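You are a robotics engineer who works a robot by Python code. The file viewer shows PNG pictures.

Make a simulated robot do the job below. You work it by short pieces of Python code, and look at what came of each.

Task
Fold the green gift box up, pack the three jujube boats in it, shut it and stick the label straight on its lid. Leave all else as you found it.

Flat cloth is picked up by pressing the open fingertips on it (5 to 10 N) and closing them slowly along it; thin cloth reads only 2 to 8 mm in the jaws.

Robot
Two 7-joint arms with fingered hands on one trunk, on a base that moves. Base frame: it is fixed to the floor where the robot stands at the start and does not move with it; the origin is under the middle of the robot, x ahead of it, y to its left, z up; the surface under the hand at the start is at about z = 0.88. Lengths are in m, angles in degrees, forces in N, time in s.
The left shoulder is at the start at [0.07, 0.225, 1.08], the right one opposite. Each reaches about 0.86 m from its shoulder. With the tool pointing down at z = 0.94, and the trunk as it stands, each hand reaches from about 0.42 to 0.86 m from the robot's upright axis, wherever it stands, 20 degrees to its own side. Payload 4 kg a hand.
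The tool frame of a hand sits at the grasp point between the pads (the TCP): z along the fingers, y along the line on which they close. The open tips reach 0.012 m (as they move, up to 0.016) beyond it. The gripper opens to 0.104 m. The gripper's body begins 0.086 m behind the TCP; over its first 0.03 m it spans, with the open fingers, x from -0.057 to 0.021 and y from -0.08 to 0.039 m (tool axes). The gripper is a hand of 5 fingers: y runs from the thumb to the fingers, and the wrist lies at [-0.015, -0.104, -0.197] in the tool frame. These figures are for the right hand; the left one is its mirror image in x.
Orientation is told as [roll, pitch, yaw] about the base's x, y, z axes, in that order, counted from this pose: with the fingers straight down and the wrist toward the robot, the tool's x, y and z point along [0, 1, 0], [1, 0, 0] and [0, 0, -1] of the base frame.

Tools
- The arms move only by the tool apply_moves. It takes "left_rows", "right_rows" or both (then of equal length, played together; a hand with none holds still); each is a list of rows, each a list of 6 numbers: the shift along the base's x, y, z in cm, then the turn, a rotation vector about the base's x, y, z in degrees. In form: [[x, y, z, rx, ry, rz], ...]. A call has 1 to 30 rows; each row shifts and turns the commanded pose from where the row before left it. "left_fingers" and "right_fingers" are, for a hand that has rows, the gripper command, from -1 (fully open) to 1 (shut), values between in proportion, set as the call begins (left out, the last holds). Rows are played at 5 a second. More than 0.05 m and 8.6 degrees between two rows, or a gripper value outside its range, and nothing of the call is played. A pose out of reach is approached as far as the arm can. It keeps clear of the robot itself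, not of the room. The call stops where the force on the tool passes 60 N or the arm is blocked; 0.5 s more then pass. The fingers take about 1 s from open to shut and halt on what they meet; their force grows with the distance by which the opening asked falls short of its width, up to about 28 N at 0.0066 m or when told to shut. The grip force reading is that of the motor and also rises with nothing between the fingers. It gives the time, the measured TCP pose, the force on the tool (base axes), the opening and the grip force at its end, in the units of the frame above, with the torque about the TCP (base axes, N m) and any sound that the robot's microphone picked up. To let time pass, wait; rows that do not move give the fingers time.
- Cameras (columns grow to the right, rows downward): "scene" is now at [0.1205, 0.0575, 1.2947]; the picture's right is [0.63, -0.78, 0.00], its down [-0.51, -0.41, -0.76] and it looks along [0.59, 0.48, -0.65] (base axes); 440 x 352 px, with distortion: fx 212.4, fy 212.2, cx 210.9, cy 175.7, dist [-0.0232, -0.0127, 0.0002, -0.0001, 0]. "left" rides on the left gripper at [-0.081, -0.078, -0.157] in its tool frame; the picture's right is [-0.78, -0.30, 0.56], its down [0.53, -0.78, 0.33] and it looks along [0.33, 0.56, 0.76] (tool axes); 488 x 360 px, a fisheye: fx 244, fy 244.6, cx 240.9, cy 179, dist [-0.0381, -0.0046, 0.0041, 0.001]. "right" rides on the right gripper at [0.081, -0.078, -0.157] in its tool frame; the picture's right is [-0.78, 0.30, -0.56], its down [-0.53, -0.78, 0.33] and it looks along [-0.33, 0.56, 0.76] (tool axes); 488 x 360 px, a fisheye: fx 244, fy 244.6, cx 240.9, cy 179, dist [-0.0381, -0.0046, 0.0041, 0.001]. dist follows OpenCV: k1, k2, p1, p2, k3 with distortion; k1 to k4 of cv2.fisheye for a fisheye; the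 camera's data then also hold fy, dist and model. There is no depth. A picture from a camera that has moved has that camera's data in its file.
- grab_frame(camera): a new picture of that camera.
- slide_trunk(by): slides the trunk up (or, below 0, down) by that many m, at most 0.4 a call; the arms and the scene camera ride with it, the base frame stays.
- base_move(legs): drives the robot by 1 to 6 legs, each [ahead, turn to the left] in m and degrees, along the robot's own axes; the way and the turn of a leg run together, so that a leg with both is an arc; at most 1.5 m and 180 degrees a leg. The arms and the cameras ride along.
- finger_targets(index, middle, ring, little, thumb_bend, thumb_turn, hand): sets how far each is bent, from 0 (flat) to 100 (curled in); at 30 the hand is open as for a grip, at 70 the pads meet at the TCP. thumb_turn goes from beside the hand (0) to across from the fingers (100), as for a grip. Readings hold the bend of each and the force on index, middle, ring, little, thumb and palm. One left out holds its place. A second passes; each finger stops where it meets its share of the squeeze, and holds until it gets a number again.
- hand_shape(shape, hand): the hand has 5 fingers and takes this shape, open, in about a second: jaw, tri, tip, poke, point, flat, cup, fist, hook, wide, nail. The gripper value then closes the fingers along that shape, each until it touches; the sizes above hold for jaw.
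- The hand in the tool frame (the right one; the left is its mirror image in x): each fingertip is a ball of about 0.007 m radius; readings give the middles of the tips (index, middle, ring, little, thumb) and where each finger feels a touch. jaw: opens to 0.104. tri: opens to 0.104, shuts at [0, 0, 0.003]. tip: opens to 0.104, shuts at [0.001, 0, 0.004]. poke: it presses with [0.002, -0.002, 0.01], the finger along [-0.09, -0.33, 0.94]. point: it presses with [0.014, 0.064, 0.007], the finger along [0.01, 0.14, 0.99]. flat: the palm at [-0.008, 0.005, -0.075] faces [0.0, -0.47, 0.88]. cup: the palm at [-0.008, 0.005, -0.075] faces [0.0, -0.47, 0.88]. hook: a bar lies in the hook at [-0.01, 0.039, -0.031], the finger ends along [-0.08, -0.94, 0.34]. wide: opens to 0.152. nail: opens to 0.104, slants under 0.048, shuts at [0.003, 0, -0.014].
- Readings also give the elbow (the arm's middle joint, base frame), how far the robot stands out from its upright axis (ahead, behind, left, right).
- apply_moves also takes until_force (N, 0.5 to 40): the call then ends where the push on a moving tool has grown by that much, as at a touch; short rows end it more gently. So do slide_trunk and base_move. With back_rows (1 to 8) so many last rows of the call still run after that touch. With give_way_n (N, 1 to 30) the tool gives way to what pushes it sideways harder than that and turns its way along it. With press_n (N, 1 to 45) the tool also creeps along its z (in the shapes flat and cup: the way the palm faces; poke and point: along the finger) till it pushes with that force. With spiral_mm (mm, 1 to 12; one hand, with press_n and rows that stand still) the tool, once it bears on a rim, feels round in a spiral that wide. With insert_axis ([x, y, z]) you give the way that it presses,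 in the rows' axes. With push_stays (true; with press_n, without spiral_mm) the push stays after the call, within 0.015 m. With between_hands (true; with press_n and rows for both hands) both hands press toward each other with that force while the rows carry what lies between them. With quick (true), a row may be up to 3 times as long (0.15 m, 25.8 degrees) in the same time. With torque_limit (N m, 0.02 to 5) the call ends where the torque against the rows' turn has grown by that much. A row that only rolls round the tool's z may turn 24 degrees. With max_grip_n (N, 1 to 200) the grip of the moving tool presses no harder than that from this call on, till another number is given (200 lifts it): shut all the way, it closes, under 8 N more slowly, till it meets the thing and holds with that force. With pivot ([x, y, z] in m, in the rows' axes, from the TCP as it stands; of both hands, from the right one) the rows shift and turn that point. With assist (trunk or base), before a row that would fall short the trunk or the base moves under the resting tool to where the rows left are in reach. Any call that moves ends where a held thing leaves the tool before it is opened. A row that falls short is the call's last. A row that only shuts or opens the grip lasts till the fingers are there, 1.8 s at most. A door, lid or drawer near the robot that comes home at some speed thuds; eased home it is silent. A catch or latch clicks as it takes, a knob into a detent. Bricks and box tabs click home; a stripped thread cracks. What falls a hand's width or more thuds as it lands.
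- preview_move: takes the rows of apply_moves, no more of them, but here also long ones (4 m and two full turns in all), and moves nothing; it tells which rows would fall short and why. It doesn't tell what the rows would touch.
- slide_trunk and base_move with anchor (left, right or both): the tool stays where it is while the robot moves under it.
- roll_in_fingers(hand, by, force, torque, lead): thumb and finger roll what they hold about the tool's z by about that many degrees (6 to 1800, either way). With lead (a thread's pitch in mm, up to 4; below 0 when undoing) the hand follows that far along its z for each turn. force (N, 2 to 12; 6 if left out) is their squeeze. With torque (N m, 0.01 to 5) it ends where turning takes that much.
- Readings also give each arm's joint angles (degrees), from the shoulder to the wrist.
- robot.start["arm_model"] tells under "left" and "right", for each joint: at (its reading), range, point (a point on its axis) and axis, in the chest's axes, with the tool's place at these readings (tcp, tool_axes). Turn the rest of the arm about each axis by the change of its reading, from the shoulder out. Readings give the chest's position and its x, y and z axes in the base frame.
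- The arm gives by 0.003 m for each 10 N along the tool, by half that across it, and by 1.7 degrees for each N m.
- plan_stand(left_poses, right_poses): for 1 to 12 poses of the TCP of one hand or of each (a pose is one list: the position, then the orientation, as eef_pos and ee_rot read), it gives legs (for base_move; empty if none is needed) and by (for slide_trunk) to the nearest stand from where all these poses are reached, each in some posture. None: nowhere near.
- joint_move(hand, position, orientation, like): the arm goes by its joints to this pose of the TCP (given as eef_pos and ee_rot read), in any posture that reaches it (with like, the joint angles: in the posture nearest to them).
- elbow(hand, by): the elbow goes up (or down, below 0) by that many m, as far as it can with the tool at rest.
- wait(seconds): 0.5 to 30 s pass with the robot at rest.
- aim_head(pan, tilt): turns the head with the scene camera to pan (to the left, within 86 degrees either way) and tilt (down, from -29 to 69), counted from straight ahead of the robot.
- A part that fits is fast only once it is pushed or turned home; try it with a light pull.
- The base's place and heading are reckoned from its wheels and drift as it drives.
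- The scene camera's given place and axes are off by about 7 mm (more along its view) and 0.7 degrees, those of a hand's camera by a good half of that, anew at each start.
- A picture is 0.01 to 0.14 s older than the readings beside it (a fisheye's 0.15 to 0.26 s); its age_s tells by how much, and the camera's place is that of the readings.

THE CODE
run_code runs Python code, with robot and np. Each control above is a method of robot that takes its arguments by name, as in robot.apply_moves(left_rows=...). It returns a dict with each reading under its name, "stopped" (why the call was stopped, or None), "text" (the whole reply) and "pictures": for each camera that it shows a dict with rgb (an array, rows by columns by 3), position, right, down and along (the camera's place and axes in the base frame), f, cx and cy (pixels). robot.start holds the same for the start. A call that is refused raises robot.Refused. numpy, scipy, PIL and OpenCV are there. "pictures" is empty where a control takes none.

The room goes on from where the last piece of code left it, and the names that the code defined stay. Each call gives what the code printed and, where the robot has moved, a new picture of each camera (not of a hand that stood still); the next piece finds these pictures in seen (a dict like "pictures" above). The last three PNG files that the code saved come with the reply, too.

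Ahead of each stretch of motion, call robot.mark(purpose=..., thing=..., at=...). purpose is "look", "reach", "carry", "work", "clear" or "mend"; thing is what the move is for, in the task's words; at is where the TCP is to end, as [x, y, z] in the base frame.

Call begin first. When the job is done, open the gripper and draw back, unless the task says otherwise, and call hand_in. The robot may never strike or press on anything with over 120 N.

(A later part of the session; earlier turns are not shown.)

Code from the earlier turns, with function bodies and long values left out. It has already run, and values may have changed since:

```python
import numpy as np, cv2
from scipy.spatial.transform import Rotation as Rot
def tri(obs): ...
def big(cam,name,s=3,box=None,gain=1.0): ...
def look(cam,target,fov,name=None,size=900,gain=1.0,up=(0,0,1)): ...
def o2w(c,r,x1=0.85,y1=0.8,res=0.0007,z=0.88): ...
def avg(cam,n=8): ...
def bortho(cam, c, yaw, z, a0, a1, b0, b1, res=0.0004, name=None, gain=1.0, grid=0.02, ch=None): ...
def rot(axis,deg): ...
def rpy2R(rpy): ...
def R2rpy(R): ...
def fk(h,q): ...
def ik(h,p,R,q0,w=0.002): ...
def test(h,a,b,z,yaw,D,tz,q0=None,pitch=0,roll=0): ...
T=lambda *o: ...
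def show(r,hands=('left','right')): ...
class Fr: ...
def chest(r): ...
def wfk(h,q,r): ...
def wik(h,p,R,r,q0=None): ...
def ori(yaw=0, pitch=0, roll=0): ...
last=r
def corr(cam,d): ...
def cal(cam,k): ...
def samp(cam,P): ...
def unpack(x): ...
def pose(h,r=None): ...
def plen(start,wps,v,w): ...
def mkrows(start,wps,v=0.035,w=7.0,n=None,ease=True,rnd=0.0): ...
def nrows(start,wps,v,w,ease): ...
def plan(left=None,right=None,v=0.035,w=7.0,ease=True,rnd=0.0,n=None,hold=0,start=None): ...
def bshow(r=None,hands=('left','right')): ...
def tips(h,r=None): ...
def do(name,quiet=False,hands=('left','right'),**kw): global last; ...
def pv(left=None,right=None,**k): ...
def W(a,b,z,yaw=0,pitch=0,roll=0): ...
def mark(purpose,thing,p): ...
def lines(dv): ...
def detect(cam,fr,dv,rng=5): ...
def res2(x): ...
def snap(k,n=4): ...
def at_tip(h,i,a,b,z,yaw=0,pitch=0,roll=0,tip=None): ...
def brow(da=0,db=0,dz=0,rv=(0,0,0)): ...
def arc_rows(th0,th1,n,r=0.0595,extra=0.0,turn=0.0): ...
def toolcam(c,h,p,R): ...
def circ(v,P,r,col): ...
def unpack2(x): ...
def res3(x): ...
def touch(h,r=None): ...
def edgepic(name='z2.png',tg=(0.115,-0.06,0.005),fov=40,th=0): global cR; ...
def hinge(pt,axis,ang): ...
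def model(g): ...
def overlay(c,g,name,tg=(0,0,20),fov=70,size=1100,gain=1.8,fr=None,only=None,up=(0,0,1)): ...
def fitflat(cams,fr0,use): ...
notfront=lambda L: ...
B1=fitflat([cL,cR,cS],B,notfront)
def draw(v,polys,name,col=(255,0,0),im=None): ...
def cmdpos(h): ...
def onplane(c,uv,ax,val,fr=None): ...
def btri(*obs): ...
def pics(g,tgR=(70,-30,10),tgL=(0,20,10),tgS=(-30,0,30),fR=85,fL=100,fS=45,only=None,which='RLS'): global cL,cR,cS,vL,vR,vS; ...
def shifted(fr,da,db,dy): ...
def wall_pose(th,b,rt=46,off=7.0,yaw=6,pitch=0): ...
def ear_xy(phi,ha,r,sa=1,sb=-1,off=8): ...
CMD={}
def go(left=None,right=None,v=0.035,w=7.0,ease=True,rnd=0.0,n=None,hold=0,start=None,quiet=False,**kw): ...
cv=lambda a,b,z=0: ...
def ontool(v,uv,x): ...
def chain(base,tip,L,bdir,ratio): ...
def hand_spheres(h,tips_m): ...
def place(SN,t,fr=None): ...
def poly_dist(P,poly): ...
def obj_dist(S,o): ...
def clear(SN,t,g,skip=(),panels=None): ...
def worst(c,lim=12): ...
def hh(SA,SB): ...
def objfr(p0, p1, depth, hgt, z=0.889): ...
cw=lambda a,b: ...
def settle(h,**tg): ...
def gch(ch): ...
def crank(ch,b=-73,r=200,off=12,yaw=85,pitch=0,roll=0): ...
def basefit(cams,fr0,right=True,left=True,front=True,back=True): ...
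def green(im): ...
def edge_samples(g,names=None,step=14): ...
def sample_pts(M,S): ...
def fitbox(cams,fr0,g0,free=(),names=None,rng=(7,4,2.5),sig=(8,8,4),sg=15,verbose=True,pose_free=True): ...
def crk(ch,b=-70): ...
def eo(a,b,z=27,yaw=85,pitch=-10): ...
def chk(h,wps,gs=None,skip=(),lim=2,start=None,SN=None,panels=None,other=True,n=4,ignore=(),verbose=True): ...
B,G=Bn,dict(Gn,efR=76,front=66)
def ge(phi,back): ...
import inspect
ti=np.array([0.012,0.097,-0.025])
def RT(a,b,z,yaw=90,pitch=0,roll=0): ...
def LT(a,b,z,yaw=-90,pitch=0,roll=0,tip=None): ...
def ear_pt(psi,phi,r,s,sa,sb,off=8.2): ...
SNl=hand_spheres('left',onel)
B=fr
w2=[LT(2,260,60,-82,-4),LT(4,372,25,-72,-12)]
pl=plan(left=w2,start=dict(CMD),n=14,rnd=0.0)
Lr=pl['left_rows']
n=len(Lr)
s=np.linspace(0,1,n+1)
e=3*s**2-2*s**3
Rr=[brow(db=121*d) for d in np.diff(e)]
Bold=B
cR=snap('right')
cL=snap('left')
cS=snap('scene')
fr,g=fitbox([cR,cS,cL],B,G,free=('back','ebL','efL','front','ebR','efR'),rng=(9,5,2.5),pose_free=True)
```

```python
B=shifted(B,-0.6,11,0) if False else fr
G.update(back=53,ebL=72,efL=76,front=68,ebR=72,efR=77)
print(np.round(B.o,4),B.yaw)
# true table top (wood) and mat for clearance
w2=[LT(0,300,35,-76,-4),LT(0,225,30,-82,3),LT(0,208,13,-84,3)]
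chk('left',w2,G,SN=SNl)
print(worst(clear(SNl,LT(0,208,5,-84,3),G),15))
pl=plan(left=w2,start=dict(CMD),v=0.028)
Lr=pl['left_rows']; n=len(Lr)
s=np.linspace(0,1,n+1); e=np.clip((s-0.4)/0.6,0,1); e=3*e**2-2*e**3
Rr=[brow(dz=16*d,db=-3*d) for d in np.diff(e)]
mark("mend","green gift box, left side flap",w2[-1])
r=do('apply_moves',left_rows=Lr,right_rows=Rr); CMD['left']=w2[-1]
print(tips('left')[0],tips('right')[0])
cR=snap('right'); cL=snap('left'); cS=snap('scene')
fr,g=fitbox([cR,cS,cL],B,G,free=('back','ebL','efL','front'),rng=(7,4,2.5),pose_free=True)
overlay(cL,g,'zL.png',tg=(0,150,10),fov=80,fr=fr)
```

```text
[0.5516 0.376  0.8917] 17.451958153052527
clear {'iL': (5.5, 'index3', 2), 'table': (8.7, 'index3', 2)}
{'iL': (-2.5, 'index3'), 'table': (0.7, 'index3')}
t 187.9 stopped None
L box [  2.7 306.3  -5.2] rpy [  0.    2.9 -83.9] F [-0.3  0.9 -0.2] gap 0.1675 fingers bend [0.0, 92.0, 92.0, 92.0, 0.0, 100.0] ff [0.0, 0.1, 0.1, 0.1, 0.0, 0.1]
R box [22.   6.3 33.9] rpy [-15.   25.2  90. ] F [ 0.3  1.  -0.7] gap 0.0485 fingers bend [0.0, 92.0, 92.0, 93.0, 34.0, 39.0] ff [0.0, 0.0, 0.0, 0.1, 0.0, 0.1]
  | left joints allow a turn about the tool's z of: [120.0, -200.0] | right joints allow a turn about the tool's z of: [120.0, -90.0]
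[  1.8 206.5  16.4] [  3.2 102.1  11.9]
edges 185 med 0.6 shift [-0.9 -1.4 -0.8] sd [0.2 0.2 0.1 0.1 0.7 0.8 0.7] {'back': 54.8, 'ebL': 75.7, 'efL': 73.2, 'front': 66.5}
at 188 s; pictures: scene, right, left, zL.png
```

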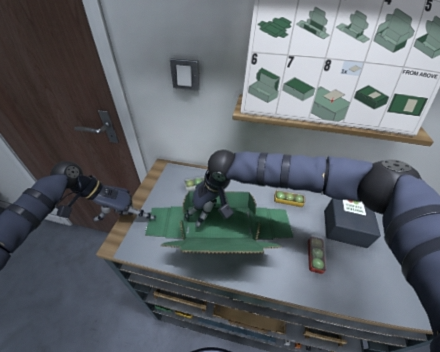

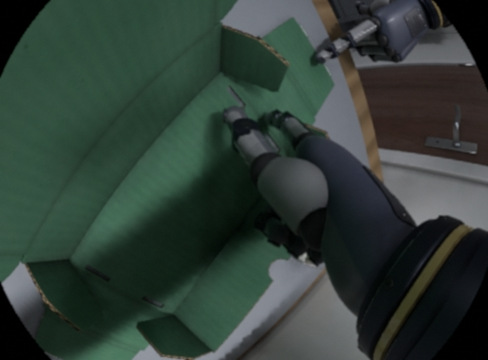

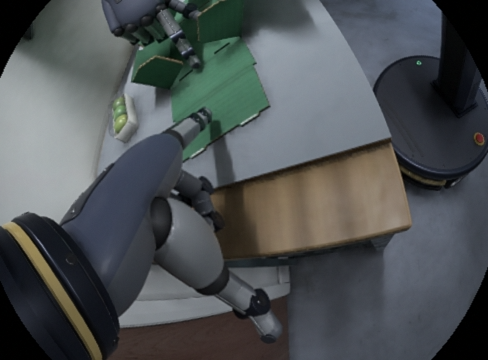

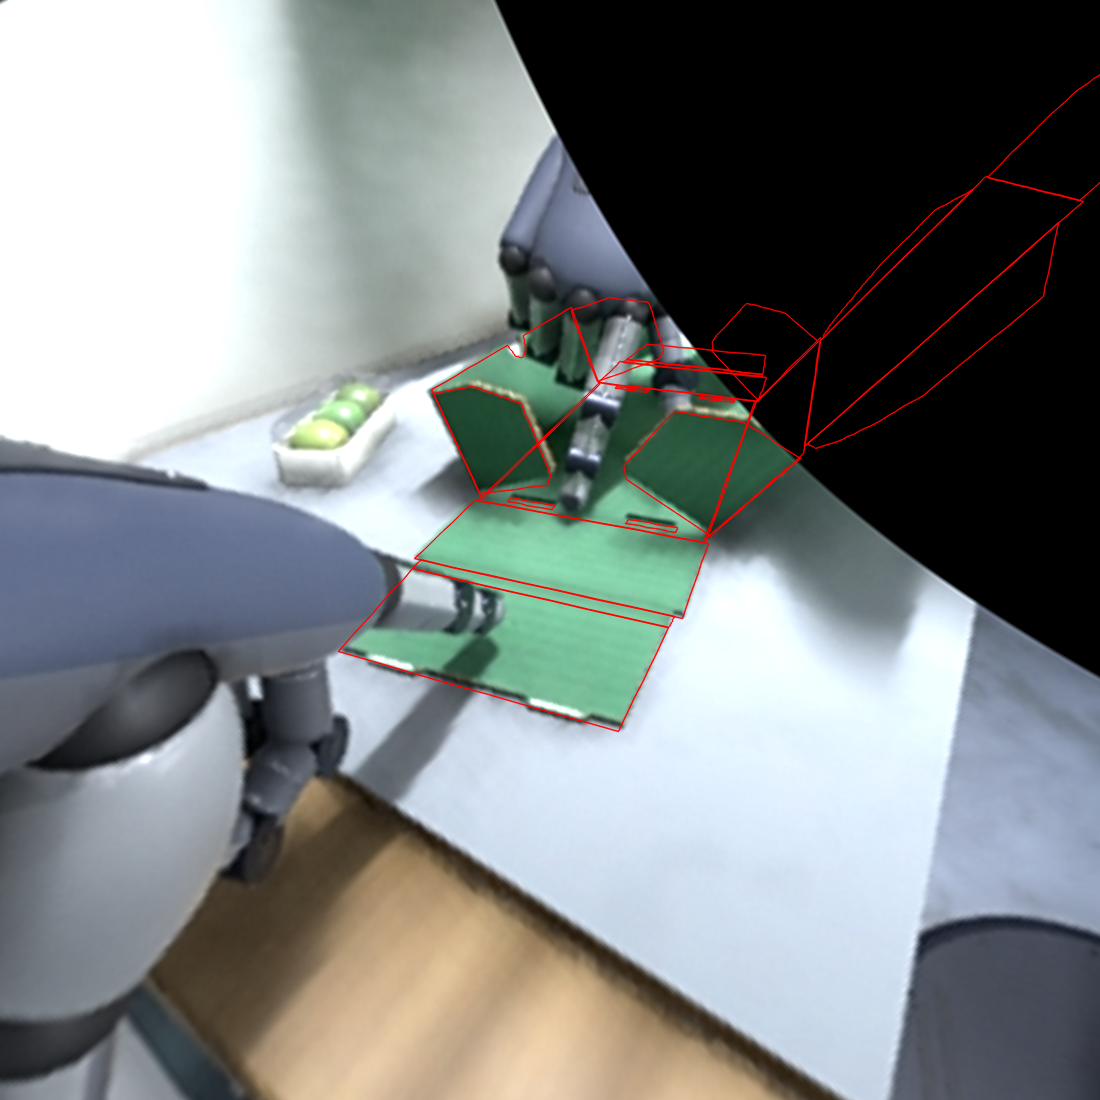

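```python
B=fr; G.update(back=55,ebL=75,efL=74,front=67)
edgeW=[Bold.w(np.array(p)/1000) for p in ((-129,359,-7),(303,282,-7))]
def edge_b(a):
    p,q=[B.l(e)*1000 for e in edgeW]; return p[1]+(q[1]-p[1])*(a-p[0])/(q[0]-p[0])
print(edge_b(0),edge_b(30),edge_b(-30))
D=edge_b(3)+13-224; print('tow',D)
mark("carry","green gift box",LT(0,208+D,1,-80,3))
go(left=[LT(0,208,1.5,-84,3)],v=0.007,start='cmd',hold=1)
print(tips('left')[0],last['left_fingertips'][0])
if last['left_finger forces'][0]>0.5:
    go(left=[LT(0,208+D*0.5,1.0,-82,3)],v=0.012,start='cmd',hold=1)
    cL=snap('left'); cR=snap('right'); cS=snap('scene')
    fr,g=fitbox([cR,cS,cL],shifted(B,0,D*0.5-4,0),G,free=(),rng=(10,6,3),pose_free=True)
    overlay(cL,g,'zL.png',tg=(0,150,10),fov=80,fr=fr); print(np.round(B.l(fr.o)*1000,1),fr.yaw)
```

```text
329.2514148359425 323.02052601072205 335.482303661163
tow 117.62832595342047
t 189.4 stopped None
L box [  3.8 306.2 -18.4] rpy [  0.3   2.7 -84.2] F [ 0.8 -0.5  0. ] gap 0.1723 fingers bend [0.0, 92.0, 92.0, 92.0, 0.0, 100.0] ff [0.0, 0.0, 0.0, 0.0, 0.1, 0.0]
R box [23.3  8.2 33.6] rpy [-14.9  25.2  90.7] F [ 0.5 -0.7 -0.1] gap 0.0486 fingers bend [0.0, 92.0, 92.0, 93.0, 34.0, 39.0] ff [0.1, 0.1, 0.0, 0.1, 0.1, 0.0]
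  | left joints allow a turn about the tool's z of: [110.0, -210.0]
[  0.4 200.1   9.4] [-0.0139, 0.1038, -0.0328]
at 189 s; pictures: scene, left
```

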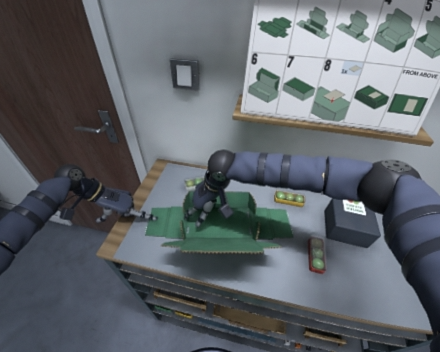

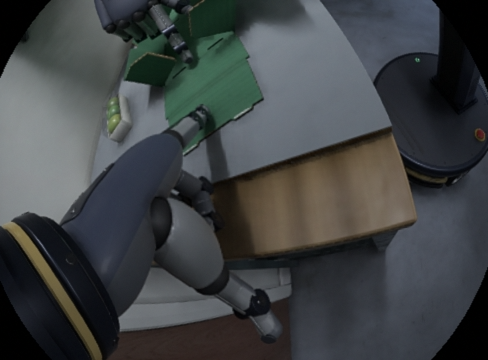

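```python
do('wait',seconds=0.5)
print(tips('left')[0],last['left_fingertips'][0])
cL=snap('left'); cR=snap('right'); cS=snap('scene')
fr,g=fitbox([cR,cS,cL],B,G,free=(),rng=(7,4,2.5),pose_free=True)
overlay(cL,g,'zL.png',tg=(0,200,5),fov=40,fr=fr)
```

```text
t 189.9 stopped None
L box [  4.3 306.7 -17. ] rpy [  0.4   2.6 -84.1] F [ 1.3 -0.4  2. ] gap 0.1671 fingers bend [0.0, 92.0, 92.0, 92.0, 0.0, 100.0] ff [1.7, 0.0, 0.0, 0.0, 0.1, 0.1]
R box [23.1  7.8 33.8] rpy [-14.9  25.2  90.7] F [ 0.3  0.  -0.6] gap 0.0481 fingers bend [0.0, 92.0, 92.0, 93.0, 35.0, 37.0] ff [0.1, 0.0, 0.0, 0.1, 0.0, 0.0]
  | left_mean force: [0.35, -0.5, 1.12] | left_touch: [[-0.0122, 0.0976, -0.0212], -, -, -, -] | right_mean force: [0.07, -0.14, 0.1]
[  2.4 207.4   5.5] [-0.0119, 0.0975, -0.027]
edges 188 med 0.89 shift [0.4 0.4 0. ] sd [0.2 0.2 0.1] {}
at 190 s; pictures: scene, left, zL.png
```

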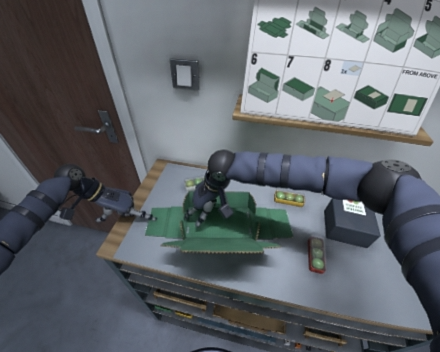

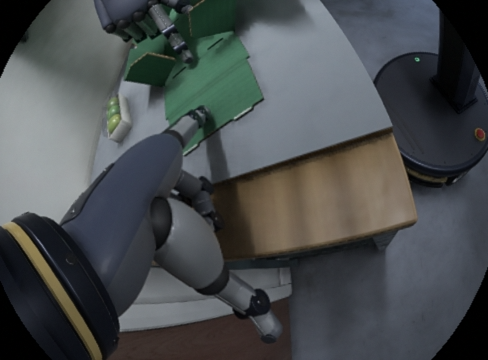

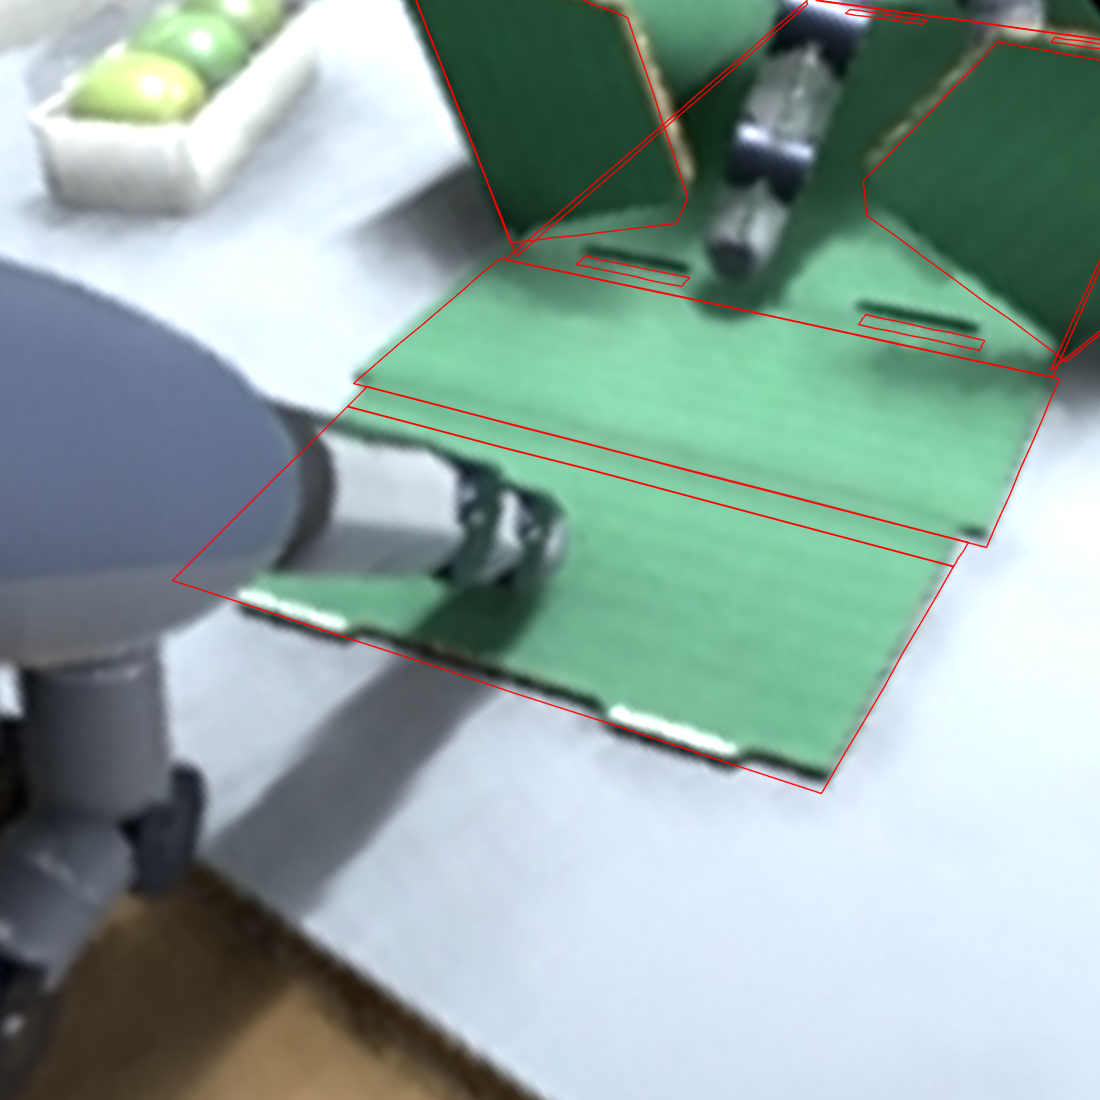

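```python
go(left=[LT(0,208+D*0.5,0.0,-82,3)],v=0.012,start='cmd',hold=1)
cL=snap('left'); cR=snap('right'); cS=snap('scene')
fr,g=fitbox([cR,cS,cL],shifted(B,0,D*0.5-4,0),G,free=(),rng=(10,6,3),pose_free=True)
overlay(cL,g,'zL.png',tg=(0,150,10),fov=80,fr=fr); print(np.round(B.l(fr.o)*1000,1),fr.yaw,tips('left')[0])
```

```text
t 192.7 stopped None
L box [ -0.4 365.2 -19. ] rpy [  0.    2.9 -82.1] F [ 0.1 -0.8  1.4] gap 0.1677 fingers bend [0.0, 92.0, 92.0, 92.0, 0.0, 100.0] ff [0.4, 0.0, 0.0, 0.1, 0.0, 0.0]
R box [23.2  8.1 33.7] rpy [-14.9  25.2  90.7] F [-0.1  0.2  0.5] gap 0.0484 fingers bend [0.0, 92.0, 92.0, 93.0, 34.0, 40.0] ff [0.0, 0.1, 0.0, 0.0, 0.0, 0.0]
  | left_touch: [[-0.0119, 0.099, -0.0213], -, -, -, -] | left joints allow a turn about the tool's z of: [100.0, -290.0]
edges 70 med 0.46 shift [-0.6  0.6 -0.2] sd [0.3 0.4 0.1] {}
[-0.6 55.5  0. ] 16.509496562690014 [  1.2 264.8   3.2]
at 193 s; pictures: scene, left, zL.png
```

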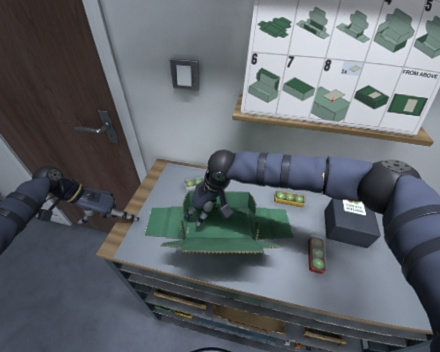

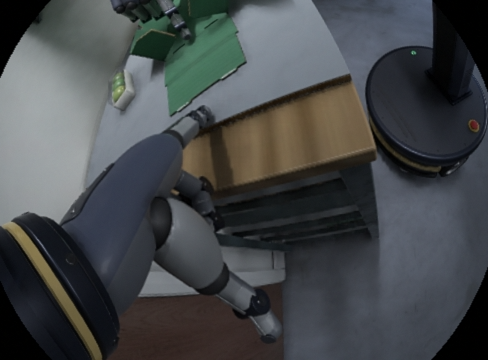

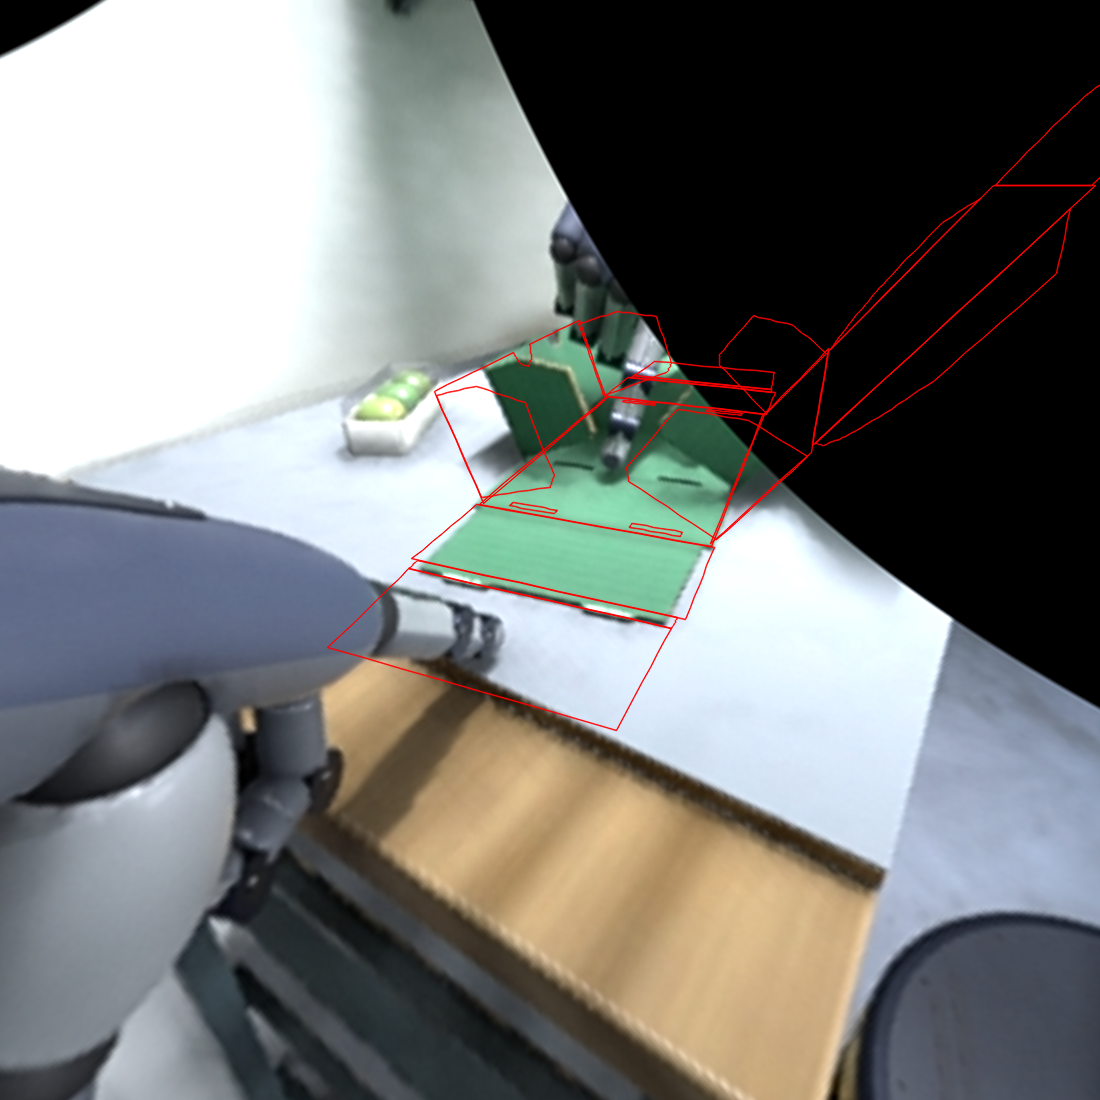

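```python
fr,g=fitbox([cR,cS,cL],B,G,free=('back','front'),rng=(7,4,2.5),pose_free=True)
B=fr; G.update(back=float(g['back']))
tt=np.array(last['right_fingertips'][4]); SNr=hand_spheres('right',last['right_fingertips'])
def RTh(a,b,z,yaw=90,pitch=25,roll=-15): return at_tip('right',4,a,b,z,yaw,pitch,roll,tip=tt)
def wall_pt(psi,s,off=8.2):
    p=np.radians(psi); return -57.7-s*np.cos(p)+off*np.sin(p), s*np.sin(p)+off*np.cos(p)
print(tips('right'))
a0,z0=wall_pt(G['back']+6,72); a1,z1=wall_pt(G['back']-11,72)
wr=[RTh(-40,25,48),RTh(a0,0,z0)]
chk('right',wr,G,SN=SNr)
wr2=[RTh(a1,0,z1)]
print(worst(clear(SNr,wr2[0],{**G,'back':G['back']-11}),12), np.round(B.l(wr2[0][0]+wr2[0][1]@ti)*1000))
wl=[LT(3,260,11,-84,1),LT(10,240,7,-86,-2)]
chk('left',wl,G,SN=SNl,ignore=('table',)); print(worst(clear(SNl,LT(10,218,6.5,-86,-2),G),12))
low=place(SNl,LT(10,218,6.5,-86,-2)); 
P,nm=low if isinstance(low,tuple) else (low,None)
k=np.argsort(P[:,2]-P[:,3])[:6]; print(np.round(P[k],1),[nm[i] for i in k])
pv(left=wl,right=wr+wr2)
```

```text
edges 194 med 0.73 shift [0.6 0.7 0.3] sd [0.2 0.2 0.1 0.1 0.8] {'back': 54.7, 'front': 68.2}
[[  3.1 102.9  11.7]
 [ 21.5  14.1  79.1]
 [ 33.8  15.2  87.2]
 [ 48.   18.5  97.1]
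 [-35.5  61.7  38.8]]
clear {'base': (6.6, 'index3', 0), 'lid': (7.3, 'thumb3', 1), 'sL': (9.6, 'index3', 0), 'table': (9.8, 'index3', 0), 'back': (11.9, 'thumb3', 1)}
{'lid': (-0.1, 'thumb3'), 'back': (7.9, 'index3')} [-64.  42.  29.]
clear {'iL': (7.8, 'index3', 1)}
{'iL': (-1.0, 'index3'), 'table': (2.2, 'index3')}
[[  8.3 399.9  -8.3   7.5]
 [  5.2 398.3  -1.9   8. ]
 [  2.1 396.7   4.5   8.5]
 [ 10.  218.    6.5   7. ]
 [ 25.1 317.7   9.3   9. ]
 [ 25.1 317.7   9.3   8.5]] [np.str_('thumb3'), np.str_('thumb3'), np.str_('thumb3'), np.str_('index3'), np.str_('middle2'), np.str_('middle3')]
every row is in reach
left fingertips at the last pose, as now bent (base frame): [[0.491, 0.606, 0.901], [0.471, 0.718, 0.914], [0.483, 0.727, 0.919], [0.493, 0.73, 0.924], [0.437, 0.781, 0.884]]
right fingertips at the last pose, as now bent (base frame): [[0.477, 0.397, 0.921], [0.519, 0.316, 0.989], [0.53, 0.321, 0.998], [0.544, 0.328, 1.007], [0.451, 0.346, 0.948]]
at 193 s; pictures: scene
```

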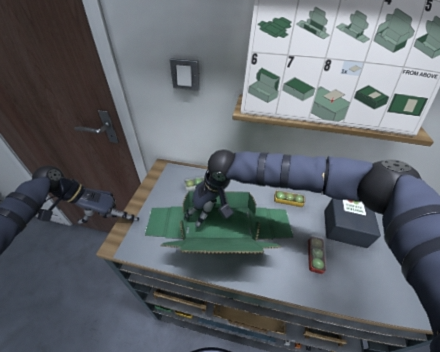

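```python
mark("mend","green gift box, left side flap",wl[-1])
go(left=wl,right=wr,v=0.02,quiet=True)
mark("work","green gift box, lid",wr2[0])
go(right=wr2,v=0.004,start='cmd',hold=2)
print(tips('right')[4],tips('left')[0])
class TF:
    """box frame tipped back about the near crease"""
    def __init__(s,fr,t):
        s.yaw=fr.yaw; Rt=Rot.from_rotvec([0,-np.radians(t),0]).as_matrix(); s.R=fr.R@Rt
        pv_=np.array([-0.059,0,-0.0024]); s.o=fr.o+fr.R@(pv_-Rt@pv_)
    def w(s,p): return np.asarray(p)@s.R.T+s.o
    def l(s,p): return (np.asarray(p)-s.o)@s.R
cL=snap('left'); cR=snap('right'); cS=snap('scene')
overlay(cL,G,'zL.png',tg=(0,200,10),fov=55,fr=TF(B,10)); overlay(cS,G,'zS.png',tg=(0,30,20),fov=50,gain=1.4,size=900,fr=TF(B,10))
```

```text
t 197.0 stopped None
L box [ 14.5 337.9 -20. ] rpy [  0.   -1.8 -86.1] F [-0.1 -0.1 -0.2] gap 0.1654 fingers bend [0.0, 92.0, 92.0, 92.0, 0.0, 100.0] ff [0.1, 0.0, 0.0, 0.0, 0.1, 0.0]
R box [-45.9 -55.1  52.1] rpy [-15.1  25.3  90. ] F [1.1 0.2 0.4] gap 0.0481 fingers bend [0.0, 92.0, 92.0, 93.0, 34.0, 38.0] ff [0.0, 0.0, 0.0, 0.0, 0.1, 0.0]
  | left_mean force: [0.08, 0.56, 0.17] | right_mean force: [-0.33, 0.02, -0.22] | right joints allow a turn about the tool's z of: [100.0, -170.0]
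[-103.7   -0.3   57. ] [  9.6 241.4   6.9]
at 197 s; pictures: scene, right, left, zL.png, zS.png
```

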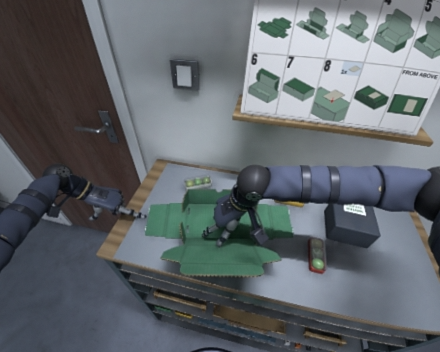

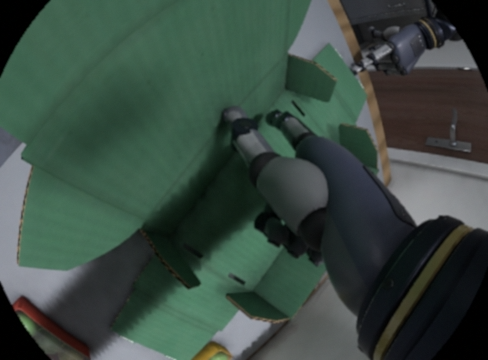

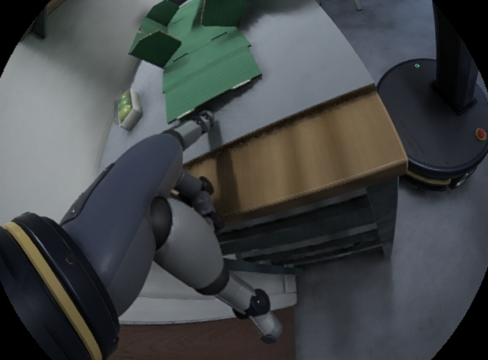

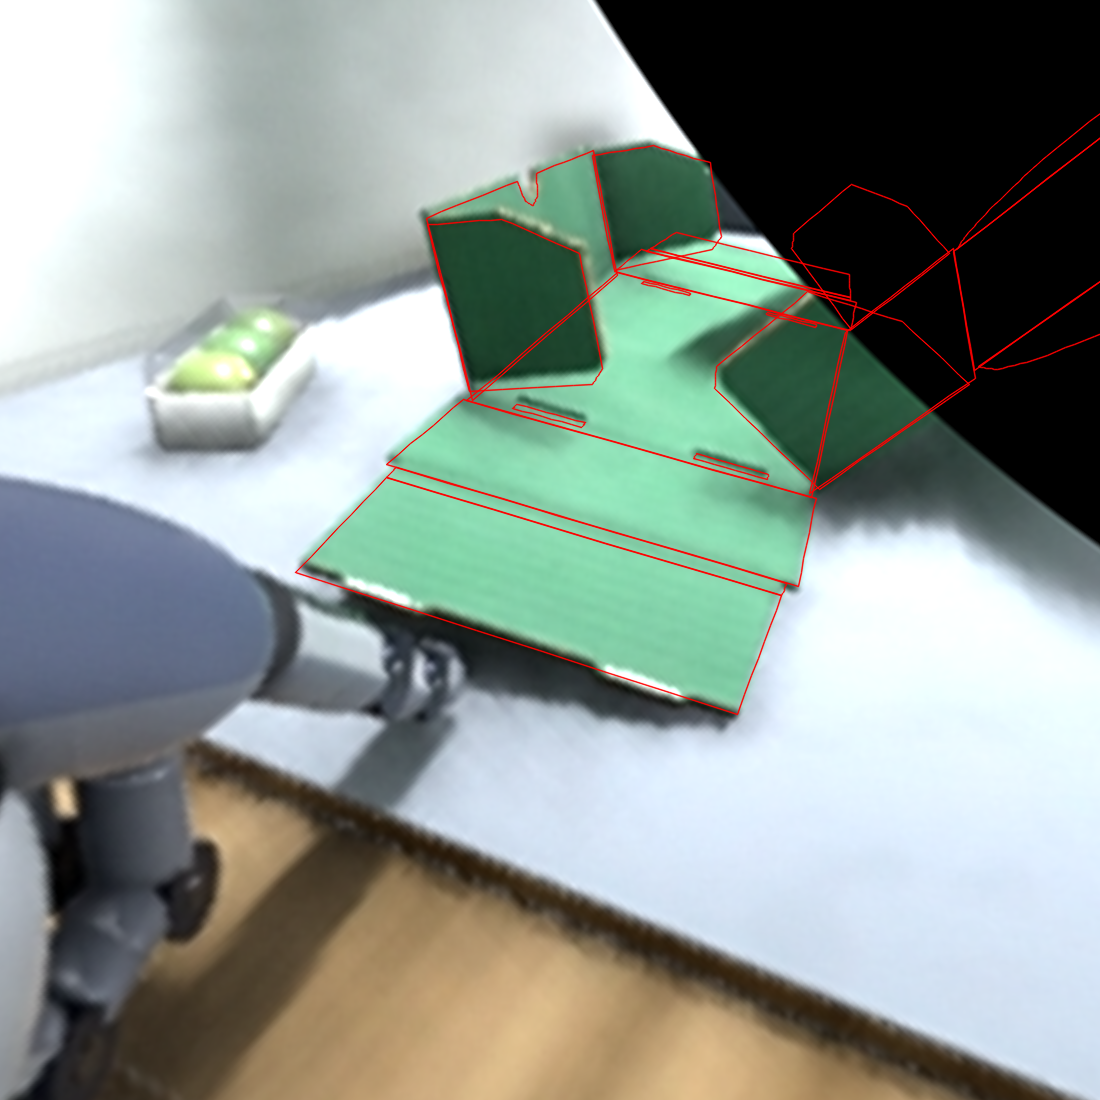

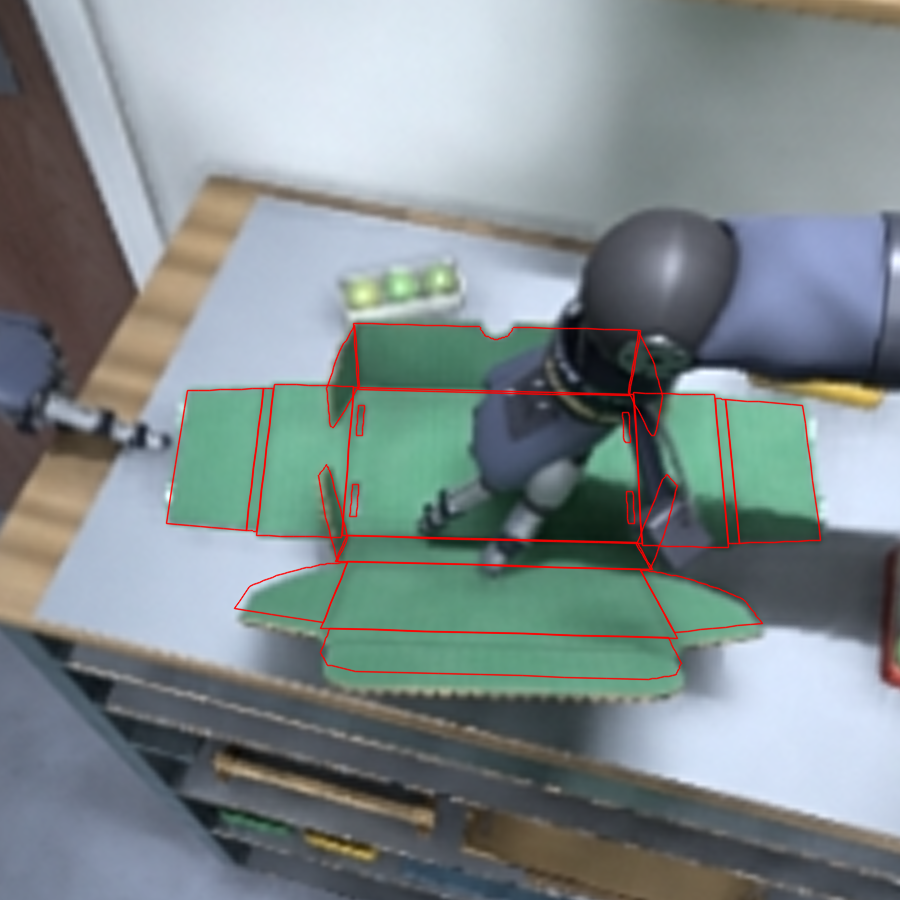

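```python
wl=[LT(17,230,5.5,-87,-4),LT(18,218,5.5,-87,-5)]
P,nm=place(SNl,wl[-1]); m_=np.array(['thumb' not in n and 'index' not in n for n in nm]); print((P[m_,2]-P[m_,3]).min())
mark("reach","green gift box, left side flap",wl[-1])
go(left=wl,v=0.006,start='cmd',hold=2)
print(tips('left')[0])
cL=snap('left'); cR=snap('right'); cS=snap('scene')
overlay(cL,G,'zL.png',tg=(0,200,10),fov=55,fr=TF(B,12)); overlay(cR,G,'zR.png',tg=(0,200,20),fov=40,fr=TF(B,12))
```

```text
-5.856910192691181
t 198.9 stopped None
L box [ 25.6 314.1 -27.2] rpy [  0.1  -4.7 -86.9] F [-0.5  0.1  0.5] gap 0.1654 fingers bend [0.0, 92.0, 92.0, 92.0, 0.0, 100.0] ff [0.0, 0.1, 0.1, 0.1, 0.0, 0.0]
R box [-45.8 -55.   52.2] rpy [-15.1  25.2  90. ] F [ 0.6 -0.1 -0.2] gap 0.0482 fingers bend [0.0, 92.0, 92.0, 93.0, 34.0, 37.0] ff [0.0, 0.0, 0.0, 0.0, 0.0, 0.0]
  | left_mean force: [-0.09, -0.1, -0.03] | right_mean force: [0.02, 0.07, -0.07] | left joints allow a turn about the tool's z of: [90.0, -280.0]
[ 19.1 219.2   4.5]
at 199 s; pictures: scene, left, zL.png, zR.png
```

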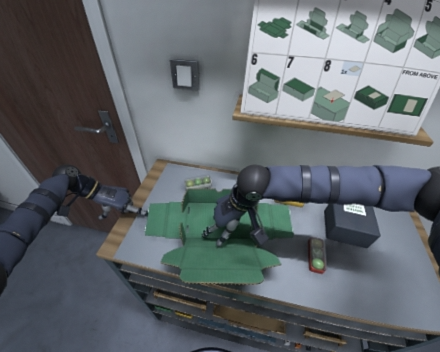

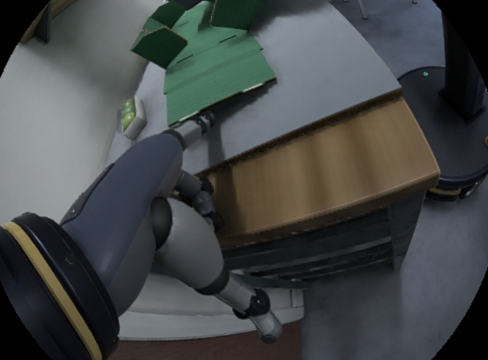

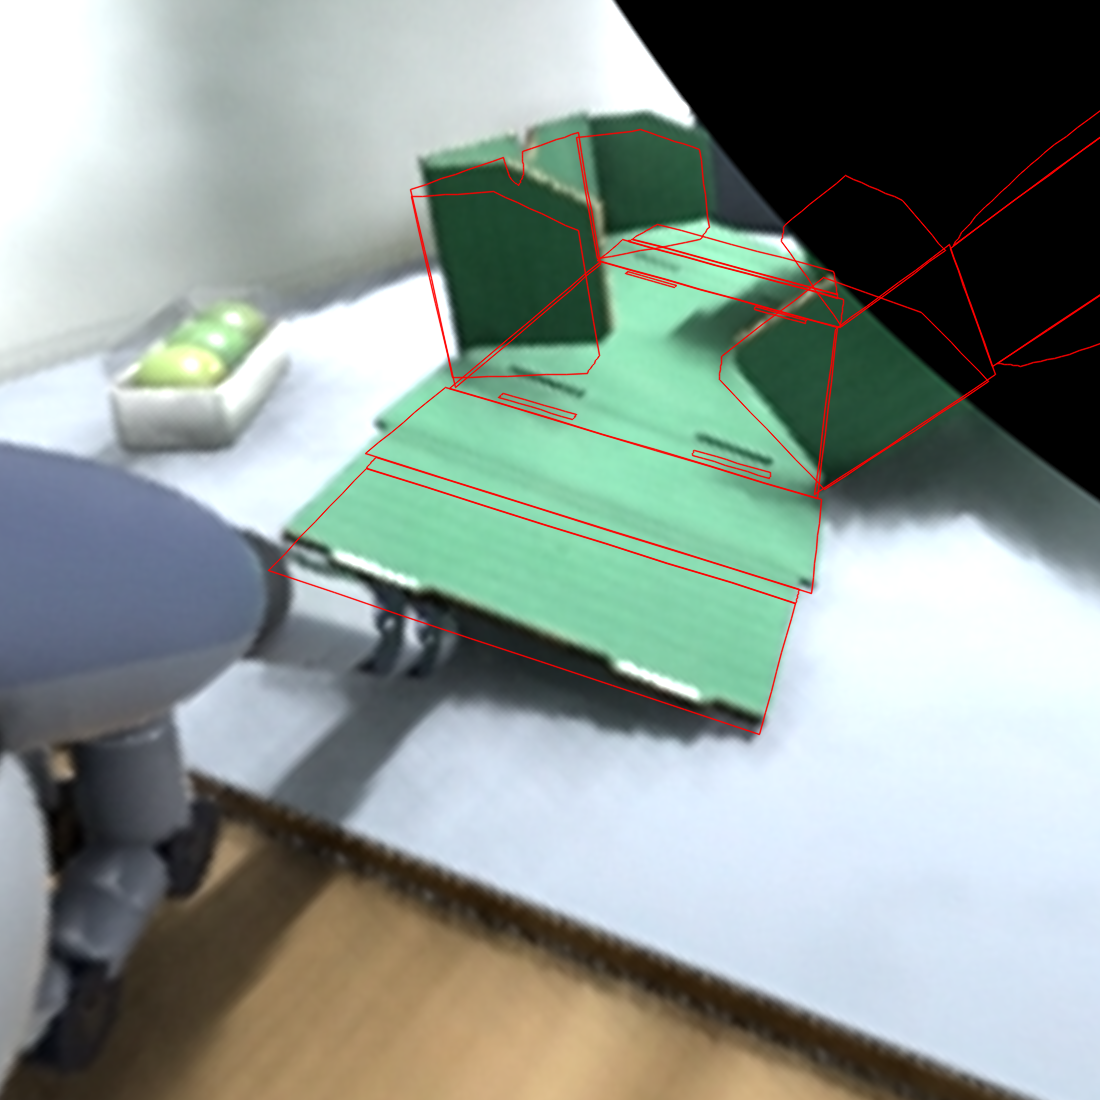

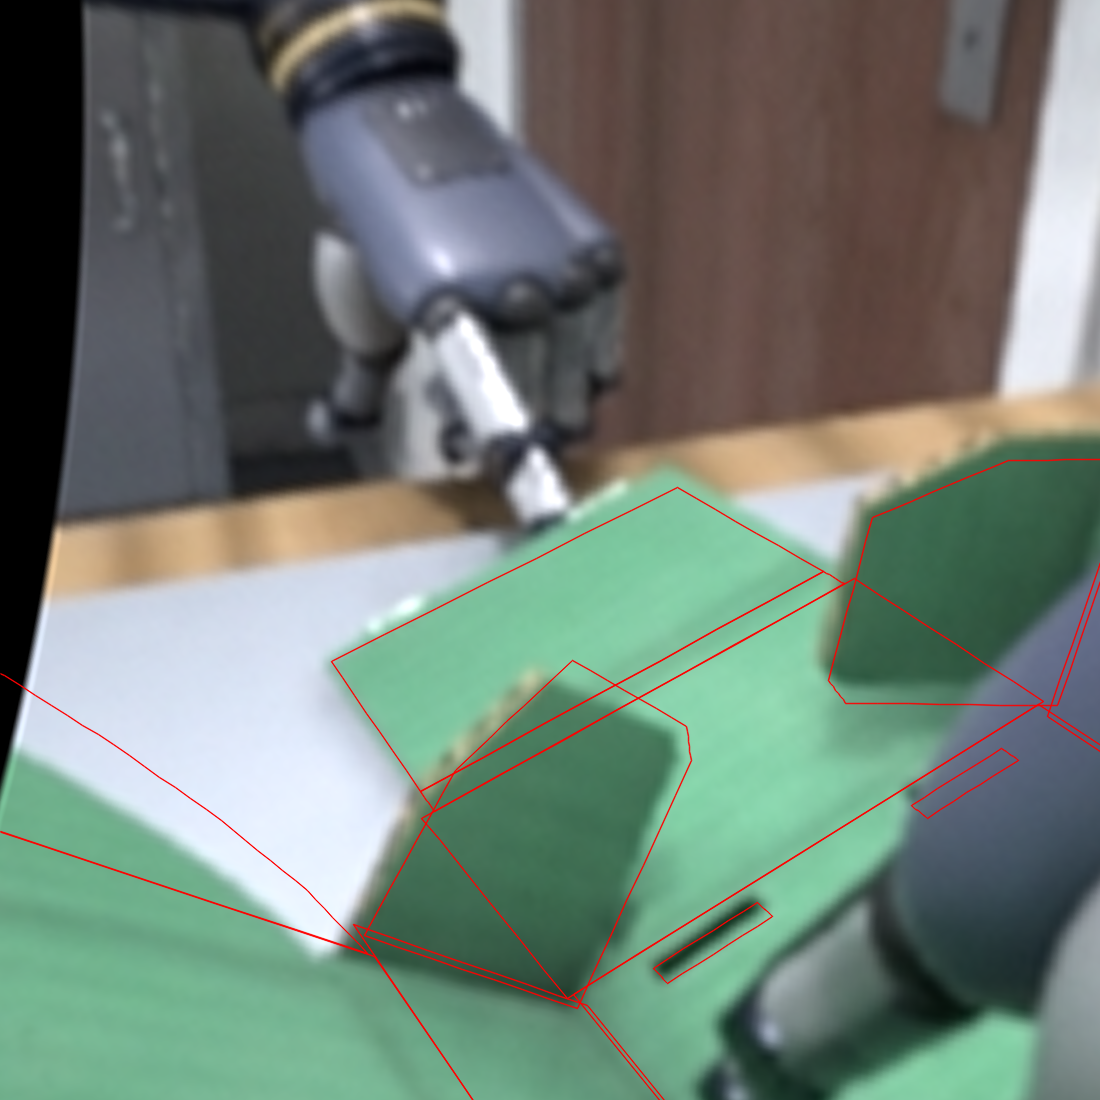

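```python
wr=[RT(-35,22,38,90,25,-15),RT(-4,0,32,90,25,-15)]
dn=[RT(-2,-2,7,90,25,-15)]
Bs=B; B=TF(Bs,15)
try: ok=chk('right',wr,G,SN=SNr,ignore=('lid',))
finally: B=Bs
if ok:
    mark("reach","green gift box, floor",dn[-1])
    go(right=wr,v=0.02,start='cmd',quiet=True)
    go(right=dn,v=0.006,start='cmd',quiet=True)
    r=do('apply_moves',right_rows=[brow(dz=-2)]*2+[[0]*6]*4,press_n=10,push_stays=True,insert_axis=[0,0,-1])
    print(tips('left')[0],tips('right')[0])
    cL=snap('left'); cR=snap('right'); cS=snap('scene')
    fr,g=fitbox([cR,cS,cL],B,{**G,'sL':7,'tL':1,'iL':1},free=('sL','back'),rng=(7,4,2.5),pose_free=True)
    overlay(cL,g,'zL.png',tg=(0,200,10),fov=55,fr=fr); overlay(cR,g,'zR.png',tg=(0,200,20),fov=40,fr=fr)
```

```text
clear {'base': (9.5, 'index3', 1)}
t 203.9 stopped None
L box [ 24.6 315.  -26. ] rpy [  0.2  -4.7 -86.9] F [1.4 1.2 0.3] gap 0.1705 fingers bend [0.0, 92.0, 92.0, 92.0, 0.0, 100.0] ff [0.7, 0.1, 0.0, 0.0, 0.0, 0.1]
R box [ 14.4 -92.3  21.8] rpy [-15.1  23.7  90.1] F [-0.3  3.   8.7] gap 0.0496 fingers bend [0.0, 92.0, 92.0, 93.0, 34.0, 39.0] ff [8.4, 0.0, 0.0, 0.0, 0.1, 0.0]
  | left_mean force: [-0.02, 0.49, -0.2] | left_touch: [[-0.012, 0.0934, -0.0426], -, -, -, -] | right_mean force: [0.48, -1.05, 5.63] | right_still pressing with: 10 | right_touch: [[0.0144, 0.1028, -0.0263], -, -, -, -] | right joints allow a turn about the tool's z of: [160.0, -150.0]
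[ 18.4 216.2  11.6] [-4.6  8.8  3.9]
edges 197 med 0.65 shift [-1.4 -1.2  0.7] sd [0.2 0.2 0.1 0.2 0.1] {'sL': 12.9, 'back': 54.9}
at 204 s; pictures: scene, right, left, zL.png, zR.png
```

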